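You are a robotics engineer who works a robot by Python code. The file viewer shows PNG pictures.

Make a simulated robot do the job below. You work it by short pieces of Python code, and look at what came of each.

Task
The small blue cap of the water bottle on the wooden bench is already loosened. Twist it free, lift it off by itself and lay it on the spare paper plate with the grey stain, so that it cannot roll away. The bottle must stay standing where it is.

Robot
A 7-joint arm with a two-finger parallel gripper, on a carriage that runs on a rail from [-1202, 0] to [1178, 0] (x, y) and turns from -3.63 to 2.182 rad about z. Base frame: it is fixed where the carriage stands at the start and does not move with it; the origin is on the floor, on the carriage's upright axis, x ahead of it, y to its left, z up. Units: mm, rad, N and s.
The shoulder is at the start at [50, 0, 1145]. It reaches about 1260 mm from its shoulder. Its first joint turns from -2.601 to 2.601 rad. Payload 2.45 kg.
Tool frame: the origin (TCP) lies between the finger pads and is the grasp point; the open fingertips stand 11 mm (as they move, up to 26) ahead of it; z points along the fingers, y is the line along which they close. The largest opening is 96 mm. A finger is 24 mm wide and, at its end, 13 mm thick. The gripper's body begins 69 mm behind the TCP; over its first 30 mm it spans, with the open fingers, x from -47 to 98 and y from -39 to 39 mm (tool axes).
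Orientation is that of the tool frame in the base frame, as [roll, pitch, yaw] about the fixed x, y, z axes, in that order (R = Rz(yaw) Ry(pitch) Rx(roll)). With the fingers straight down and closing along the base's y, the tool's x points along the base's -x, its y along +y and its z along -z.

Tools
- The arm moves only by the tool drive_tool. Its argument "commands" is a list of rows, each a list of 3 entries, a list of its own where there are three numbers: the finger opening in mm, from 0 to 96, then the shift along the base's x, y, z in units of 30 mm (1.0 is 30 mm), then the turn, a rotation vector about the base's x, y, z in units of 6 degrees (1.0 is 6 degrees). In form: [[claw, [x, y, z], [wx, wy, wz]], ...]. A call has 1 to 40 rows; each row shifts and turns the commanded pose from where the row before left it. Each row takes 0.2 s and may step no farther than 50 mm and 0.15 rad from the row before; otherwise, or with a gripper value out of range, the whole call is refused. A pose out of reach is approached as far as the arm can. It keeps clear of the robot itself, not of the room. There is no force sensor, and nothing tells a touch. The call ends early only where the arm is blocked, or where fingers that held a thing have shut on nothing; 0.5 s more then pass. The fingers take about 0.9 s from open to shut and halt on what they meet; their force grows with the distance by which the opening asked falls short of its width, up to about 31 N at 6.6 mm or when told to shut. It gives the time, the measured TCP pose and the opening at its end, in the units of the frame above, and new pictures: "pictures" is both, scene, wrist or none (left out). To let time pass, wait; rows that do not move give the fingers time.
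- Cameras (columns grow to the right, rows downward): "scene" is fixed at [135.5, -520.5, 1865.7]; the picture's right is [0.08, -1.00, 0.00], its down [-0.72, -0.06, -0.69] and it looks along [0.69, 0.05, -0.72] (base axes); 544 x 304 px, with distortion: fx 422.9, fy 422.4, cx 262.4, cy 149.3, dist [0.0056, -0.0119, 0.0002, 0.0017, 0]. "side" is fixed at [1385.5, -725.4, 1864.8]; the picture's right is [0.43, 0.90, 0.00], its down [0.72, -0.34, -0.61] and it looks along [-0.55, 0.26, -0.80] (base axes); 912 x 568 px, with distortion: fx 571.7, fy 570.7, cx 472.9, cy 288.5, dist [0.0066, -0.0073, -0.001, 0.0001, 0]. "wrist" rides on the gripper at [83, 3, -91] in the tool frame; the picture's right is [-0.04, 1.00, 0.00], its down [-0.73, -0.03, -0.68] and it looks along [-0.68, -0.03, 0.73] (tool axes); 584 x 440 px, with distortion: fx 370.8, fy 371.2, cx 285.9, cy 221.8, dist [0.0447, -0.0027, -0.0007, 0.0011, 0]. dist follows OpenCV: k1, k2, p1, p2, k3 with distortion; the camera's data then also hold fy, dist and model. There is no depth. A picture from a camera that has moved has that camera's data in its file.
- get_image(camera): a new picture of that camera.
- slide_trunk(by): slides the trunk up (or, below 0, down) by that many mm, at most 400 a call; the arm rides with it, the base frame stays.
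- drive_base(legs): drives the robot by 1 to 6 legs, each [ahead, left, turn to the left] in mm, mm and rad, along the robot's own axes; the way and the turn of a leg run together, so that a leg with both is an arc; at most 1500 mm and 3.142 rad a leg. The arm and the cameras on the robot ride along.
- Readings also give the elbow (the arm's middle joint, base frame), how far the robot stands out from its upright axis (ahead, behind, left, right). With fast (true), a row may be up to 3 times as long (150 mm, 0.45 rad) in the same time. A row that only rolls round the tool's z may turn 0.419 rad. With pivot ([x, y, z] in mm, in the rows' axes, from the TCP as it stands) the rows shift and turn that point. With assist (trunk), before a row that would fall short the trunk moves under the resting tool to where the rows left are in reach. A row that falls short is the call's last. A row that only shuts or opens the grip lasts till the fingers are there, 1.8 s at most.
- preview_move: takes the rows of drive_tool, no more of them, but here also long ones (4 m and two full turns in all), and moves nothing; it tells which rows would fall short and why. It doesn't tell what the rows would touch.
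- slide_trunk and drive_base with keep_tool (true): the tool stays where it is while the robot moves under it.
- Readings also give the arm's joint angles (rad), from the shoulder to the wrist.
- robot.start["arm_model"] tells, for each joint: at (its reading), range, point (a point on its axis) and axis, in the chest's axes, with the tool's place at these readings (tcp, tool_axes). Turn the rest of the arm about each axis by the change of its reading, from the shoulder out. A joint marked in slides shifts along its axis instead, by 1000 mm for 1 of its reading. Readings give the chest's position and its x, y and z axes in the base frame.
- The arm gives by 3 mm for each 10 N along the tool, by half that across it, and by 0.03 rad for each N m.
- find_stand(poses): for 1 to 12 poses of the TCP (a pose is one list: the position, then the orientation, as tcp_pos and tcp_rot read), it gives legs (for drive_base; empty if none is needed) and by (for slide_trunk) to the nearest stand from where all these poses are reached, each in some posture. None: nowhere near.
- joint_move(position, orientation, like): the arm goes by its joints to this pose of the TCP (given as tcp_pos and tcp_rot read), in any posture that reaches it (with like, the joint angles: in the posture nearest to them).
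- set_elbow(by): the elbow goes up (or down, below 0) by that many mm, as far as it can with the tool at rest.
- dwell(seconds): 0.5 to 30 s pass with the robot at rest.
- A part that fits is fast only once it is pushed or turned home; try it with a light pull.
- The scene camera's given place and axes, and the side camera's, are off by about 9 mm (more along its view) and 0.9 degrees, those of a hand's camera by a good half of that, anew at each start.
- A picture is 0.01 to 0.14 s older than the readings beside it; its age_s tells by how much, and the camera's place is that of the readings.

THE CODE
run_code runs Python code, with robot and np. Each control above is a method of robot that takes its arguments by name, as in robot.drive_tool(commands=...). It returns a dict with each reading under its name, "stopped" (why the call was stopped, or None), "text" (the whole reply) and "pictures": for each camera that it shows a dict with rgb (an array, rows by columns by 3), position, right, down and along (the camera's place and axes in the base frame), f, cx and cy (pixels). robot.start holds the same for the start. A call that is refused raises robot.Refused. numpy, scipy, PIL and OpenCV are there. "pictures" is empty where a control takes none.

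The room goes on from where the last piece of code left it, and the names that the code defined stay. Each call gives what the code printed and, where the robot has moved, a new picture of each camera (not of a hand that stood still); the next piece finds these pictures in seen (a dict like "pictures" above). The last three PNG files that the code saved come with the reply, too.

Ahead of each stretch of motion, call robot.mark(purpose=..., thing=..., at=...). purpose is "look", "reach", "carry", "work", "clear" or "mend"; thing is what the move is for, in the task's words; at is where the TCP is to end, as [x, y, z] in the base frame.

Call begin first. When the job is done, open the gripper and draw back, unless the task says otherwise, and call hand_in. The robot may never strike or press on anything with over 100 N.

Request:
begin()

```text
The code runs in /workdir/runs/start0.
time_s: 0.0
tcp_pos: [913.4, -28.1, 1257.8]
tcp_rot: [-3.14, 0.0, 3.14]
width: 96.0
joint angles: [0.033, 1.936, 0.232, 0.232, 0.0, -1.936, -0.033]
elbow: [820.5, -25.9, 1436.2]
trunk travel left (down, up): [-650.0, 60.0]
robot x, y, heading: [0.1, 0.4, -0.002]
stands out: [1388.0, 1412.0, 292.0, 219.0]
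chest position: [-0.3, -0.2, 1146.4]
chest axes: [[1.0, 0.0, 0.0], [0.0, 1.0, 0.0], [0.0, 0.0, 1.0]]
at 0 s; pictures: scene, wrist, side
```

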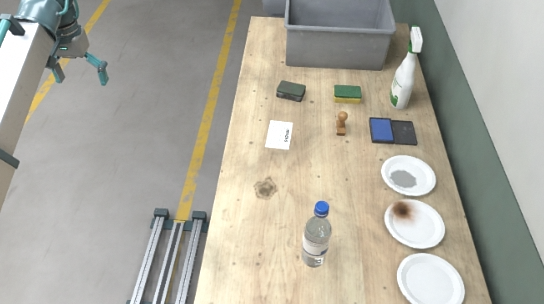

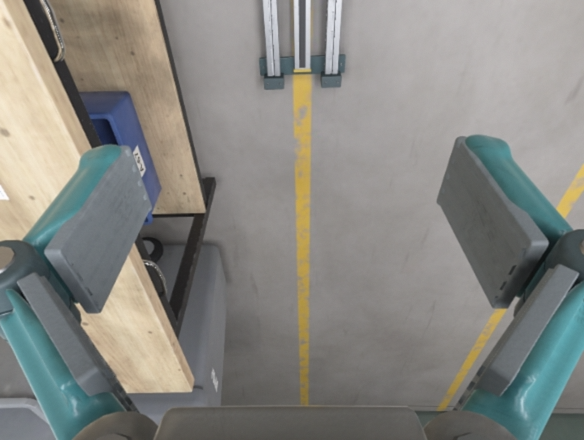

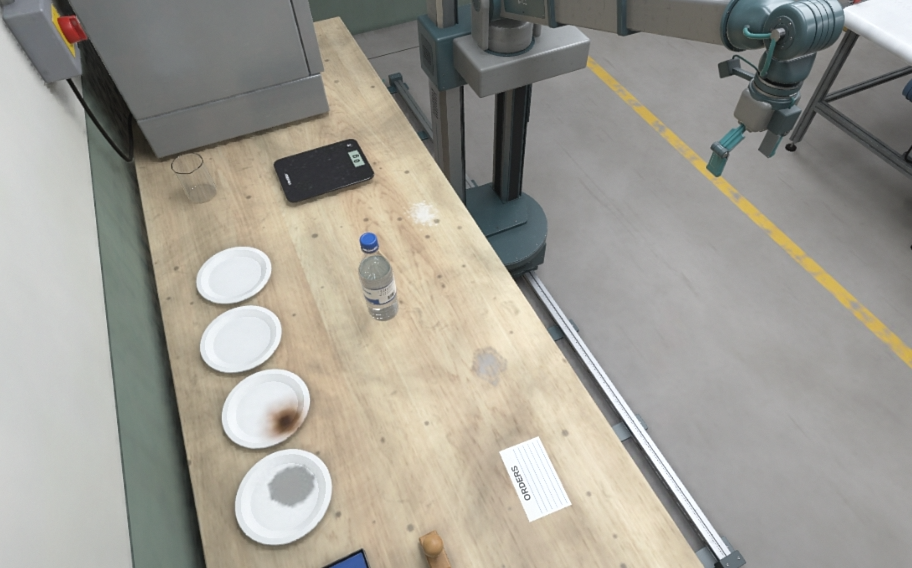

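```python
import cv2, json
from PIL import Image
S=robot.start
print({k:(v if k not in('pictures',) else None) for k,v in S.items()})
P=S['pictures']
for k,p in P.items():
    print(k,{a:b for a,b in p.items() if a!='rgb'})
def crop(p,x0,y0,x1,y1,s,name):
    im=Image.fromarray(np.asarray(p['rgb']).astype(np.uint8)).crop((x0,y0,x1,y1)).resize(((x1-x0)*s,(y1-y0)*s),Image.BICUBIC); im.save(name)
crop(P['scene'],280,190,360,280,10,'a.png')
crop(P['side'],330,220,430,330,8,'b.png')
```

```text
{'stopped': None, 'text': 'time_s: 0.0\ntcp_pos: [913.4, -28.1, 1257.8]\ntcp_rot: [-3.14, 0.0, 3.14]\nwidth: 96.0\njoint angles: [0.033, 1.936, 0.232, 0.232, 0.0, -1.936, -0.033]\nelbow: [820.5, -25.9, 1436.2]\ntrunk travel left (down, up): [-650.0, 60.0]\nrobot x, y, heading: [0.1, 0.4, -0.002]\nstands out: [1388.0, 1412.0, 292.0, 219.0]\nchest position: [-0.3, -0.2, 1146.4]\nchest axes: [[1.0, 0.0, 0.0], [0.0, 1.0, 0.0], [0.0, 0.0, 1.0]]', 'time_s': 0.0, 'tcp_pos': [913.4, -28.1, 1257.8], 'tcp_rot': [-3.14, 0.0, 3.14], 'width': 96.0, 'joint angles': [0.033, 1.936, 0.232, 0.232, 0.0, -1.936, -0.033], 'elbow': [820.5, -25.9, 1436.2], 'trunk travel left (down, up)': [-650.0, 60.0], 'robot x, y, heading': [0.1, 0.4, -0.002], 'stands out': [1388.0, 1412.0, 292.0, 219.0], 'chest position': [-0.3, -0.2, 1146.4], 'chest axes': [[1.0, 0.0, 0.0], [0.0, 1.0, 0.0], [0.0, 0.0, 1.0]], 'pictures': None, 'arm_model': {'at': [0.03299, 1.93487, 0.2323, 0.23161, 0.0, -1.9347, -0.03299], 'range': [[-2.56563, 2.56563], [0.66323, 2.40855], [0.0, 0.29671], [0.0, 0.29671], [-2.86234, 2.86234], [-2.00713, 2.00713], [-3.00197, 3.00197]], 'point': [[50.0, 0.0, -130.0], [50.0, 0.0, 0.0], [584.5, -17.6, 203.7], [819.4, -25.4, 293.3], [819.4, -25.4, 293.3], [912.8, -28.5, 328.9], [912.8, -28.5, 263.9]], 'axis':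 [[0.0, 0.0, -1.0], [-0.033, -0.9995, 0.0], [0.934, -0.0308, 0.356], [0.934, -0.0308, 0.356], [0.934, -0.0308, 0.356], [-0.033, -0.9995, 0.0001], [0.0, -0.0001, -1.0]], 'slides': [False, False, True, True, False, False, False], 'tcp': [912.8, -28.5, 112.3], 'tool_axes': [[-1.0, 0.0001, 0.0], [0.0001, 1.0, -0.0001], [0.0, -0.0001, -1.0]]}}
scene {'position': array([ 135.5, -520.5, 1865.7]), 'right': array([ 0.0793, -0.9969,  0.    ]), 'down': array([-0.7199, -0.0572, -0.6917]), 'along': array([ 0.6895,  0.0548, -0.7222]), 'f': 422.9, 'cx': 262.4, 'cy': 149.3, 'fy': 422.4, 'dist': array([ 0.0056, -0.0119,  0.0002,  0.0017,  0.    ]), 'model': 'radial', 'age_s': 0.066}
wrist {'position': array([ 829.5,  -24.8, 1348.5]), 'right': array([ 0.0405,  0.9992, -0.001 ]), 'down': array([ 0.7333, -0.0291,  0.6792]), 'along': array([ 0.6787, -0.0282, -0.7339]), 'f': 370.8, 'cx': 285.9, 'cy': 221.8, 'fy': 371.2, 'dist': array([ 0.0447, -0.0027, -0.0007,  0.0011,  0.    ]), 'model': 'radial', 'age_s': 0.044}
side {'position': array([1385.5, -725.4, 1864.8]), 'right': array([0.4321, 0.9018, 0.    ]), 'down': array([ 0.7171, -0.3436, -0.6064]), 'along': array([-0.5469,  0.262 , -0.7952]), 'f': 571.7, 'cx': 472.9, 'cy': 288.5, 'fy': 570.7, 'dist': array([ 0.0066, -0.0073, -0.001 ,  0.0001,  0.    ]), 'model': 'radial', 'age_s': 0.077}
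at 0 s; pictures: a.png, b.png
```

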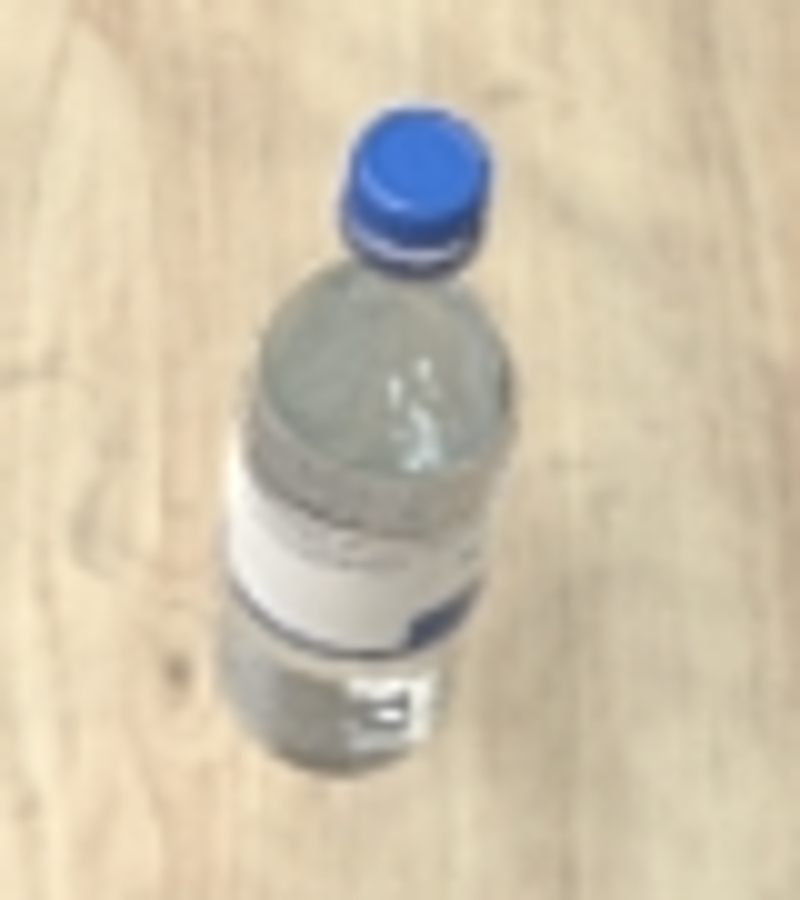

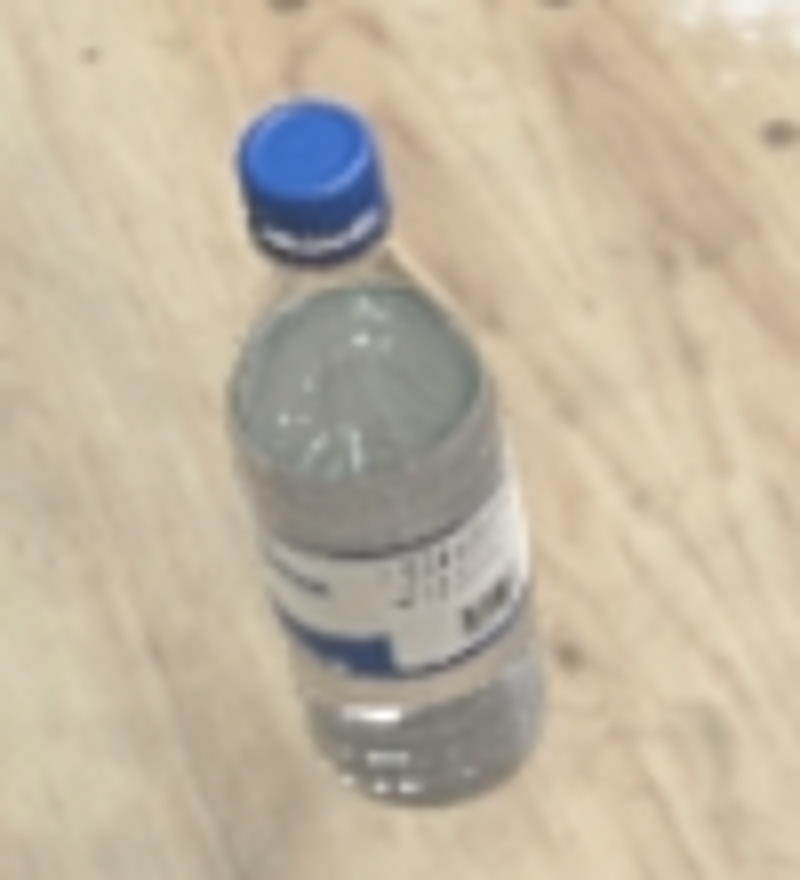

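```python
def Kd(p): return np.array([[p['f'],0,p['cx']],[0,p['fy'],p['cy']],[0,0,1.]]),np.array(p['dist'],float)
def ray(p,u,v):
    K,d=Kd(p)
    x,y=cv2.undistortPoints(np.array([[[u,v]]],float),K,d)[0,0]
    r=np.array(p['along'])+x*np.array(p['right'])+y*np.array(p['down'])
    return np.array(p['position'],float),r/np.linalg.norm(r)
def proj(p,X):
    K,d=Kd(p); X=np.atleast_2d(X).astype(float)
    Rm=np.array([p['right'],p['down'],p['along']])
    c=(X-np.array(p['position']))@Rm.T
    return cv2.projectPoints(c,np.zeros(3),np.zeros(3),K,d)[0][:,0]
def tri(*rs):
    A=np.zeros((3,3));b=np.zeros(3)
    for o,d in rs:
        M=np.eye(3)-np.outer(d,d);A+=M;b+=M@o
    X=np.linalg.solve(A,b)
    return X.round(1),[round(float(np.linalg.norm(np.cross(X-o,d))),1) for o,d in rs]
def onz(p,u,v,z):
    o,d=ray(p,u,v);return (o+d*(z-o[2])/d[2]).round(1)
sc,sd=P['scene'],P['side']
pairs={'cap':((280+42.1-.5,190+16.4-.5),(330+306/8-.5,220+151/8-.5)),
'greystain':((403,178.5),(291,485)),
'brown':((402,210),(286,421)),
'benchstain':((265.5,188),(488,364)),
'card1':((270,120),(571,504)),
'card2':((293.5,122.5),(530,521)),
'card3':((289,149.5),(499.5,451)),
'card4':((265,147.5),(539,436)),
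'stamp':((342.5,115.5),(431,542))}
for k,(a,b) in pairs.items(): print(k,tri(ray(sc,*a),ray(sd,*b)))
crop(sc,360,140,480,304,6,'a.png')
crop(sd,200,350,360,560,5,'b.png')
```

```text
cap (array([ 690.8, -601.7, 1117.6]), [3.6, 3.6])
greystain (array([ 966.5, -865.9,  905.1]), [3.6, 3.6])
brown (array([ 850.4, -844.9,  906.7]), [4.3, 4.3])
benchstain (array([ 901.3, -465.1,  903.2]), [3.7, 3.7])
card1 (array([1195.4, -459. ,  902.4]), [3.2, 3.2])
card2 (array([1189.5, -535.8,  902.8]), [6.0, 6.0])
card3 (array([1063.8, -525.7,  901.3]), [5.5, 5.5])
card4 (array([1069. , -449.5,  899.1]), [5.4, 5.4])
stamp (array([1165.3, -691.9,  965. ]), [3.1, 3.1])
at 0 s; pictures: a.png, b.png
```

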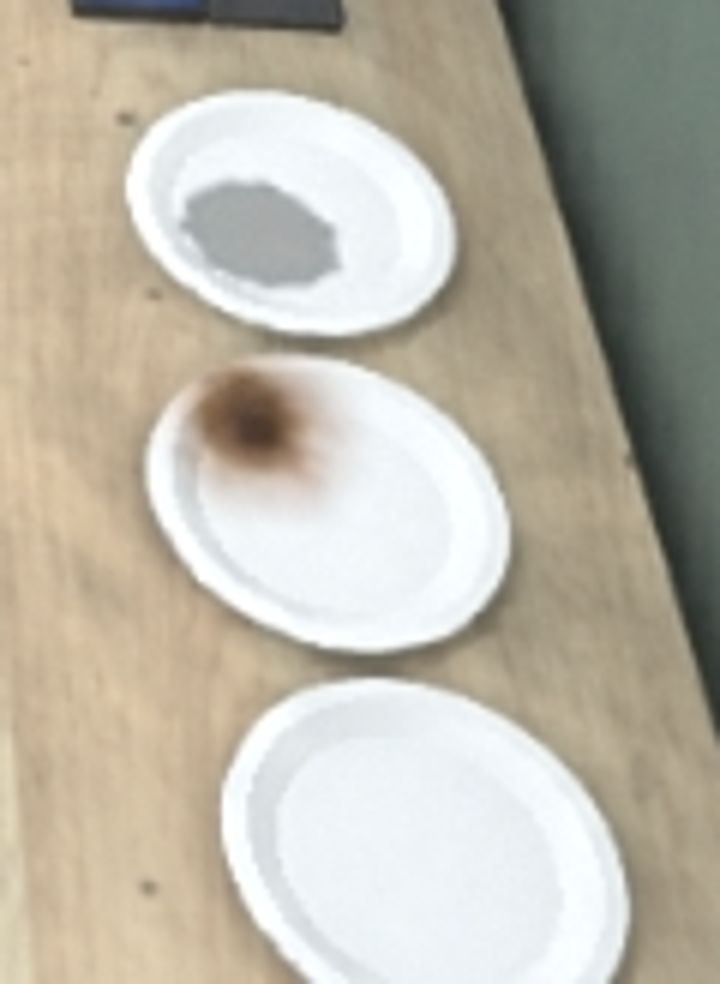

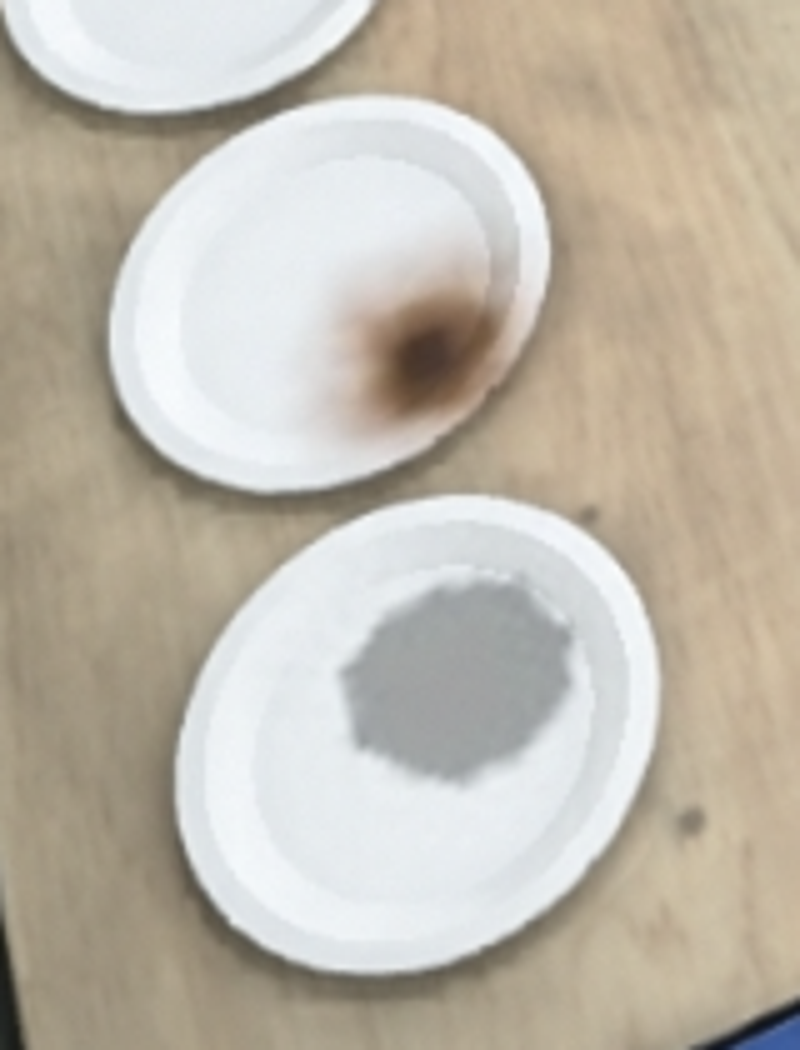

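```python
from scipy.spatial.transform import Rotation as Rot
print(tri(ray(sc,360+292/6-.5,140+213/6-.5),ray(sd,200+418/5-.5,350+734/5-.5)))
print(tri(ray(sc,360+288/6-.5,140+218/6-.5),ray(sd,200+423/5-.5,350+735/5-.5)))
r=robot.find_stand(poses=[[691,-602,1125,np.pi,0,0],[691,-602,1220,np.pi,0,0],[985,-880,925,np.pi,0,np.pi]])
print(r['text'])
for uv in [(345,20),(700,566),(520,283),(160,160),(328,112)]: print(uv,onz(sd,*uv,900))
for uv in [(400,105),(288,65),(382,68),(486,300)]: print(uv,onz(sc,*uv,900))
```

```text
(array([ 979.9, -882.3,  906.8]), [3.8, 3.8])
(array([ 979.5, -881.3,  903.3]), [3.6, 3.6])
legs: [[749.7, 0.2, 0.0]]
by: 0.0
(345, 20) [-465.7 -306.2  900. ]
(700, 566) [1362.  -324.6  900. ]
(520, 283) [ 752.1 -310.3  900. ]
(160, 160) [   3.8 -950.3  900. ]
(328, 112) [  -7.1 -503.6  900. ]
(400, 105) [1310.6 -911.2  900. ]
(288, 65) [1520.6 -510.6  900. ]
(382, 68) [1529.  -873.8  900. ]
(486, 300) [  609.3 -1009.9   900. ]
at 0 s; pictures: scene, wrist, side
```

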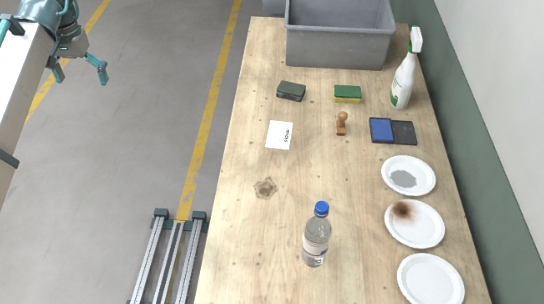

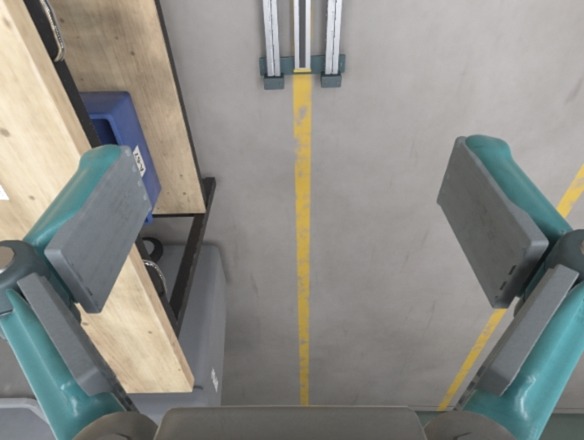

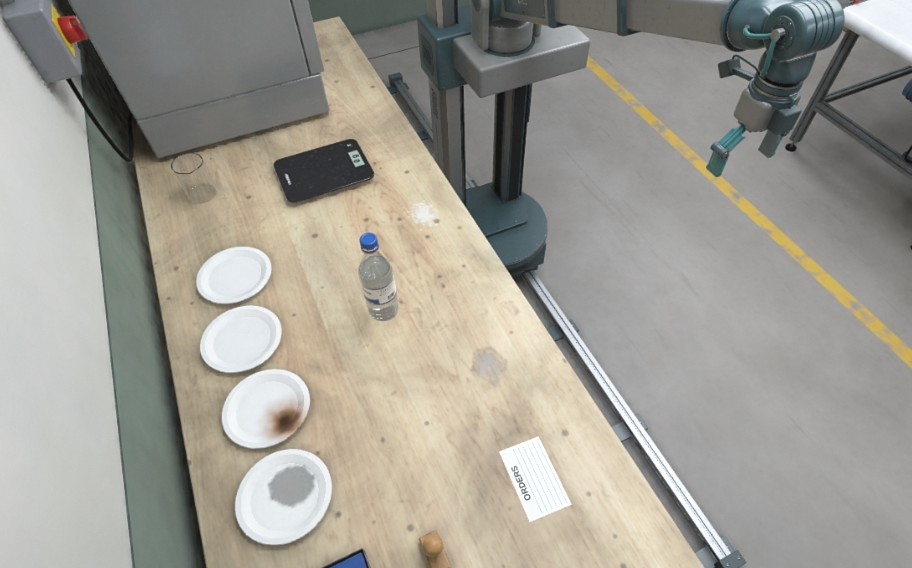

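```python
robot.mark(purpose="reach",thing="blue cap of the water bottle",at=[691,-602,1215])
r=robot.drive_base(legs=[[700,0,0]])
print(r['text'])
last=r
def Rof(r): return Rot.from_euler('xyz',r['tcp_rot']).as_matrix()
def rows_path(pts,yaws,ws):
    out=[]
    for i in range(1,len(pts)):
        out.append([float(ws[i]),[float(x) for x in (np.array(pts[i])-np.array(pts[i-1]))/30],[0,0,float(np.degrees(yaws[i]-yaws[i-1])/6)]])
    return out
def ease(n,k=3):
    v=np.minimum(np.minimum(np.arange(1,n+1),np.arange(n,0,-1)),k).astype(float)
    return np.r_[0,np.cumsum(v)/v.sum()]
p0=np.array(r['tcp_pos']);p1=np.array([691,-602,1225.])
s=ease(26)
pts=p0+np.outer(s,p1-p0)
rows=rows_path(pts,-np.pi*s*0.9,[96]*27)
print(robot.preview_move(commands=rows)['text'])
```

```text
time_s: 4.2
tcp_pos: [1614.9, -29.5, 1257.4]
tcp_rot: [-3.14, 0.0, 3.14]
width: 96.0
joint angles: [0.033, 1.936, 0.232, 0.232, 0.0, -1.934, -0.033]
elbow: [1522.1, -26.7, 1439.7]
trunk travel left (down, up): [-650.0, 60.0]
robot x, y, heading: [702.2, 1.9, 0.003]
stands out: [960.0, 2114.0, 292.0, 219.0]
chest position: [702.3, -0.2, 1145.3]
chest axes: [[1.0, 0.0, -0.0001], [0.0, 1.0, 0.0], [0.0001, 0.0, 1.0]]
would fall short: row 8, 10, 11, 12, 13, 14, 16, 18, 20 (row 8: joint 6 at its end (1 is at the shoulder); short by 45.0 mm and 0.122 rad; the last pose is in reach with the trunk moved by 50.0 mm; with assist the robot looks for a place from which the rows are in reach)
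at 4 s; pictures: scene, wrist, side
```

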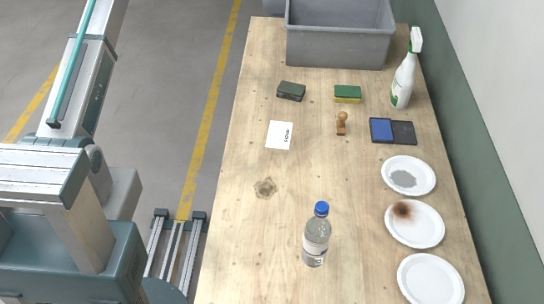

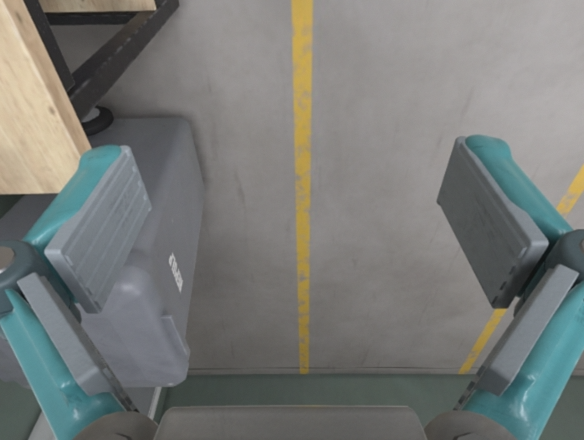

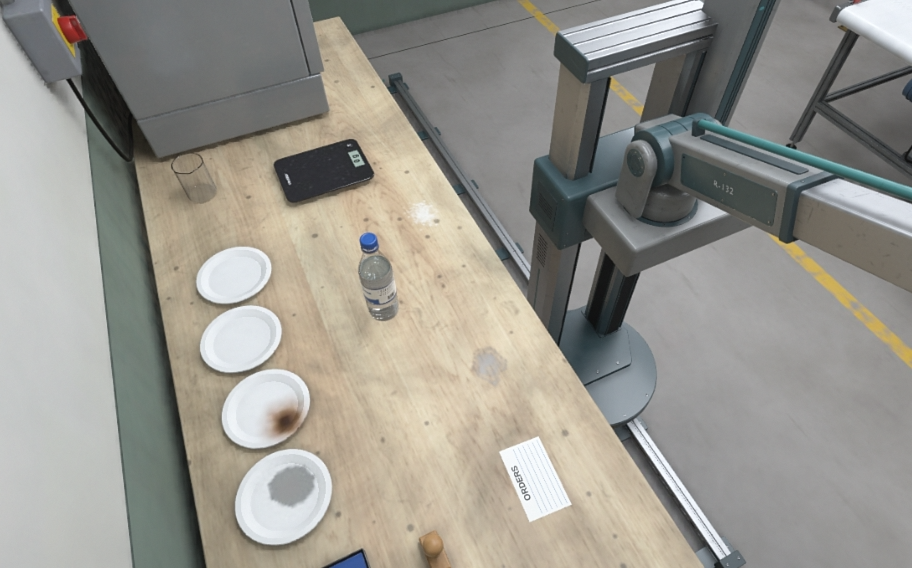

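```python
SH=np.array([752.3,-0.2])
def polar(p): d=np.array(p[:2])-SH; return np.array([np.hypot(*d),np.arctan2(d[1],d[0]),p[2]])
def unpolar(q): return np.array([SH[0]+q[0]*np.cos(q[1]),SH[1]+q[0]*np.sin(q[1]),q[2]])
pA=np.array([790,-625,1192.]);pB=np.array([691,-602,1175.])
s=ease(28)
q0,q1=polar(p0),polar(pA)
pts=[unpolar(q0+(q1-q0)*t) for t in s]
rowsA=rows_path(pts,-3.2*s,96+(50-96)*np.clip(s*2,0,1))
s=ease(10)
rowsB=rows_path(pA+np.outer(s,pB-pA),-3.2-1.1*s,[50]*11)
print(max(np.linalg.norm(r_[1])*30 for r_ in rowsA))
print(robot.preview_move(commands=rowsA+rowsB)['text'])
```

```text
49.151639254806994
every row is in reach
at 4 s; pictures: scene, wrist, side
```

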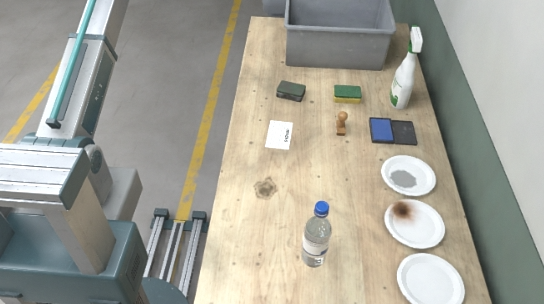

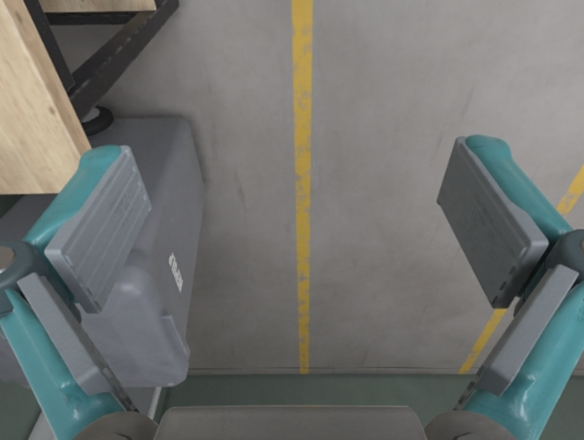

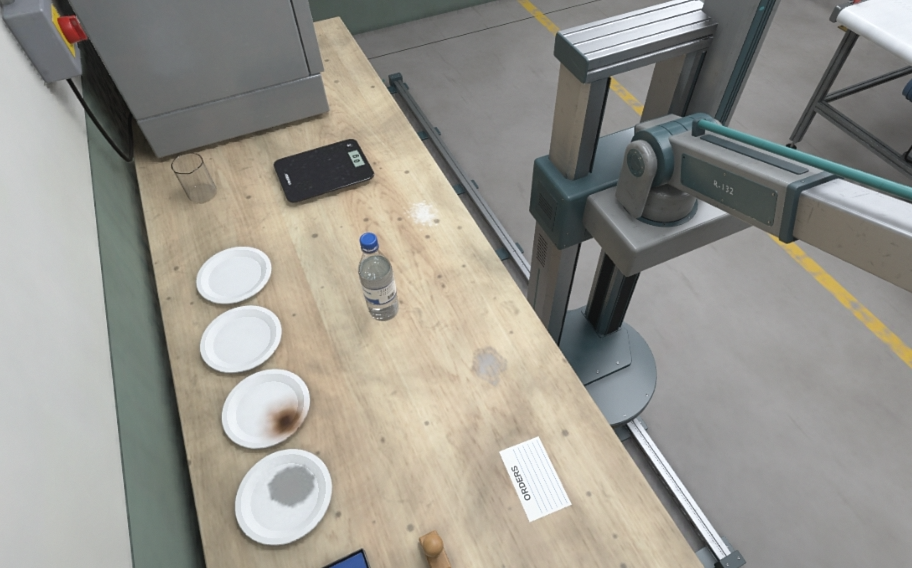

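```python
robot.mark(purpose="reach",thing="blue cap of the water bottle",at=[float(x) for x in pA])
rA=robot.drive_tool(commands=rowsA,pictures='both')
print(rA['text'])
V={}
def snap(name,r):
    d={'r':r}
    for c in ('wrist','scene','side'):
        g=robot.get_image(camera=c); d[c]=g['pictures'][c]
    V[name]=d; return d
d=snap('A',rA)
print({a:b for a,b in d['wrist'].items() if a!='rgb'})
crop(d['wrist'],0,0,584,440,2,'a.png')
```

```text
time_s: 10.2
tcp_pos: [790.6, -622.9, 1193.1]
tcp_rot: [3.138, -0.005, -0.056]
width: 49.7
joint angles: [1.511, 1.972, 0.108, 0.108, 0.005, -1.967, 1.688]
elbow: [784.0, -527.9, 1369.5]
joints allow a turn about the tool's z of: [1.222, -4.712]
trunk travel left (down, up): [-650.0, 60.0]
robot x, y, heading: [702.4, 1.9, 0.003]
stands out: [686.0, 2115.0, 292.0, 668.0]
chest position: [702.5, -0.2, 1145.4]
chest axes: [[1.0, 0.0, 0.0], [0.0, 1.0, 0.0], [0.0, 0.0, 1.0]]
{'position': array([ 872.6, -629. , 1283.9]), 'right': array([-0.0952, -0.9955,  0.0032]), 'down': array([-0.7339,  0.0724,  0.6754]), 'along': array([-0.6726,  0.062 , -0.7374]), 'f': 370.8, 'cx': 285.9, 'cy': 221.8, 'fy': 371.2, 'dist': array([ 0.0447, -0.0027, -0.0007,  0.0011,  0.    ]), 'model': 'radial', 'age_s': 0.037}
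at 10 s; pictures: scene, wrist, side, a.png
```

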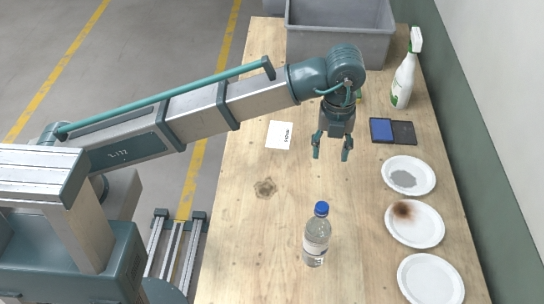

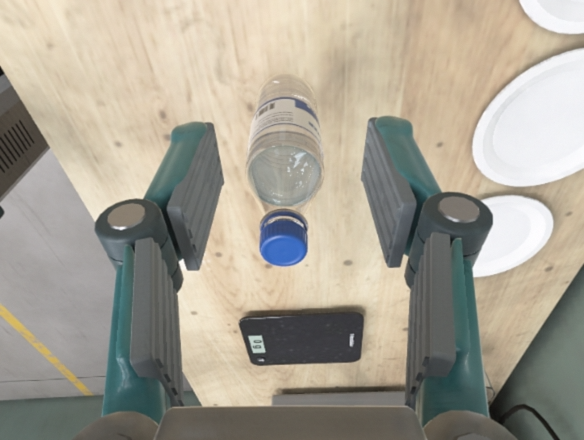

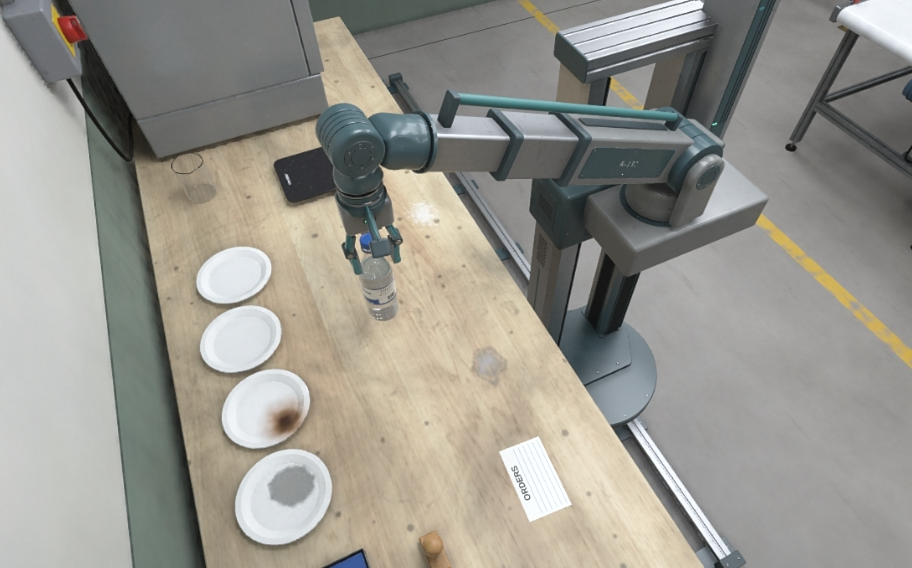

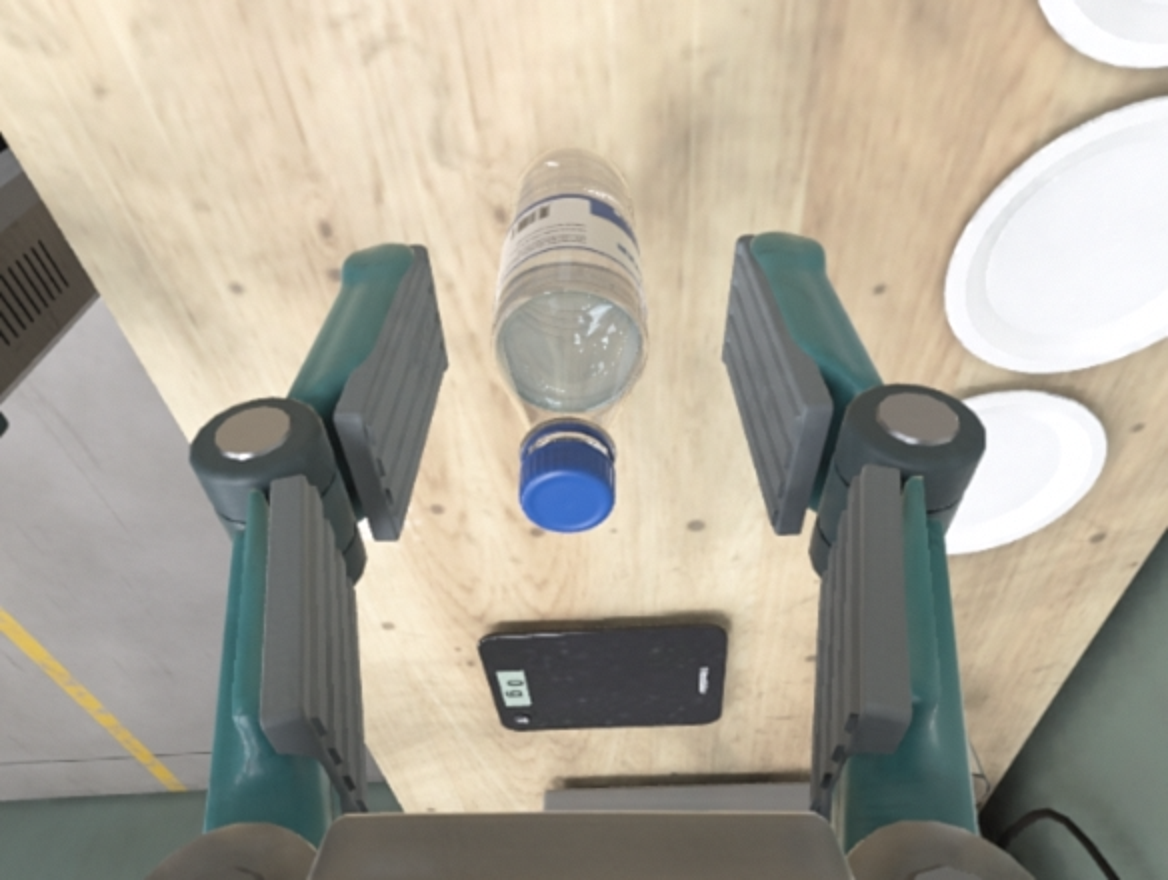

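```python
w=V['A']['wrist']
crop(w,245,195,325,275,12,'a.png')
crop(w,150,105,430,285,4,'b.png')
print(tri(ray(w,283,251.5),ray(sc,*pairs['cap'][0])), onz(w,283,251.5,1117))
```

```text
(array([ 692.1, -607.9, 1114.7]), [2.4, 2.4]) [ 694.2 -610.5 1117. ]
at 10 s; pictures: a.png, b.png
```

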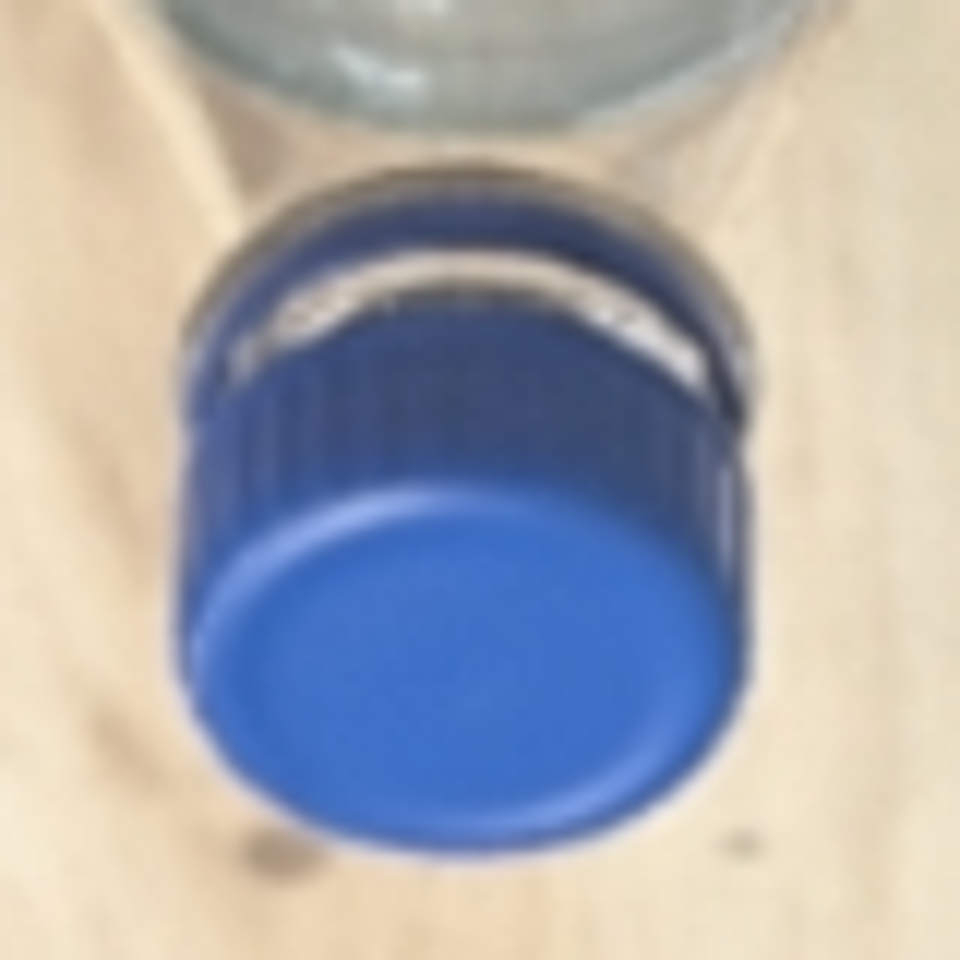

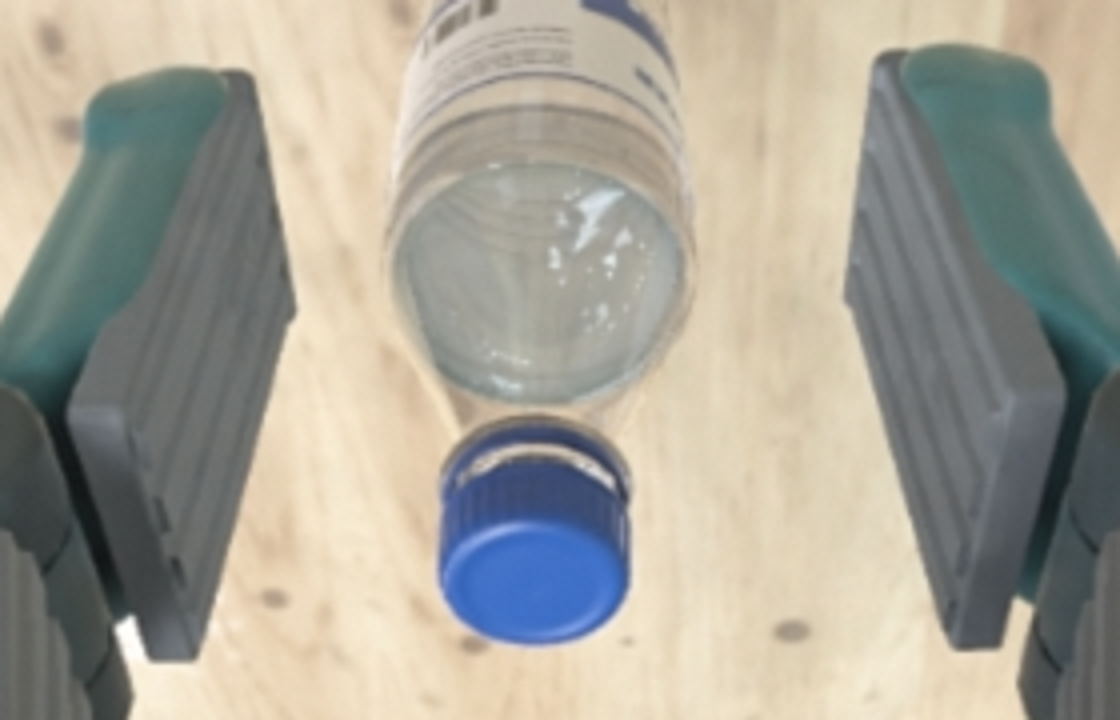

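```python
pB=np.array([693,-608,1170.])
s=ease(10)
rowsB=rows_path(pA+np.outer(s,pB-pA),-3.2-1.1*s,[50]*11)
robot.mark(purpose="reach",thing="blue cap of the water bottle",at=[float(x) for x in pB])
rB=robot.drive_tool(commands=rowsB)
print(rB['text'])
d=snap('B',rB)
print({a:b for a,b in d['wrist'].items() if a!='rgb'})
crop(d['wrist'],0,0,584,440,2,'a.png')
crop(d['side'],310,160,430,330,6,'b.png')
crop(d['scene'],280,140,380,280,7,'c.png')
```

```text
time_s: 12.7
tcp_pos: [694.3, -606.4, 1169.9]
tcp_rot: [3.141, 0.002, -1.16]
width: 49.7
joint angles: [1.667, 1.948, 0.098, 0.098, -0.002, -1.948, 2.632]
elbow: [703.6, -514.4, 1349.9]
joints allow a turn about the tool's z of: [0.349, -5.585]
trunk travel left (down, up): [-650.0, 60.0]
robot x, y, heading: [702.4, 1.9, 0.003]
stands out: [686.0, 2115.0, 292.0, 711.0]
chest position: [702.4, -0.2, 1145.4]
chest axes: [[1.0, 0.0, 0.0], [0.0, 1.0, 0.0], [0.0, 0.0, 1.0]]
{'position': array([ 723.7, -684.3, 1260.9]), 'right': array([-0.9321, -0.362 ,  0.0013]), 'down': array([-0.2644,  0.6833,  0.6806]), 'along': array([-0.2473,  0.6341, -0.7327]), 'f': 370.8, 'cx': 285.9, 'cy': 221.8, 'fy': 371.2, 'dist': array([ 0.0447, -0.0027, -0.0007,  0.0011,  0.    ]), 'model': 'radial', 'age_s': 0.045}
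at 13 s; pictures: scene, wrist, side, a.png, b.png, c.png
```

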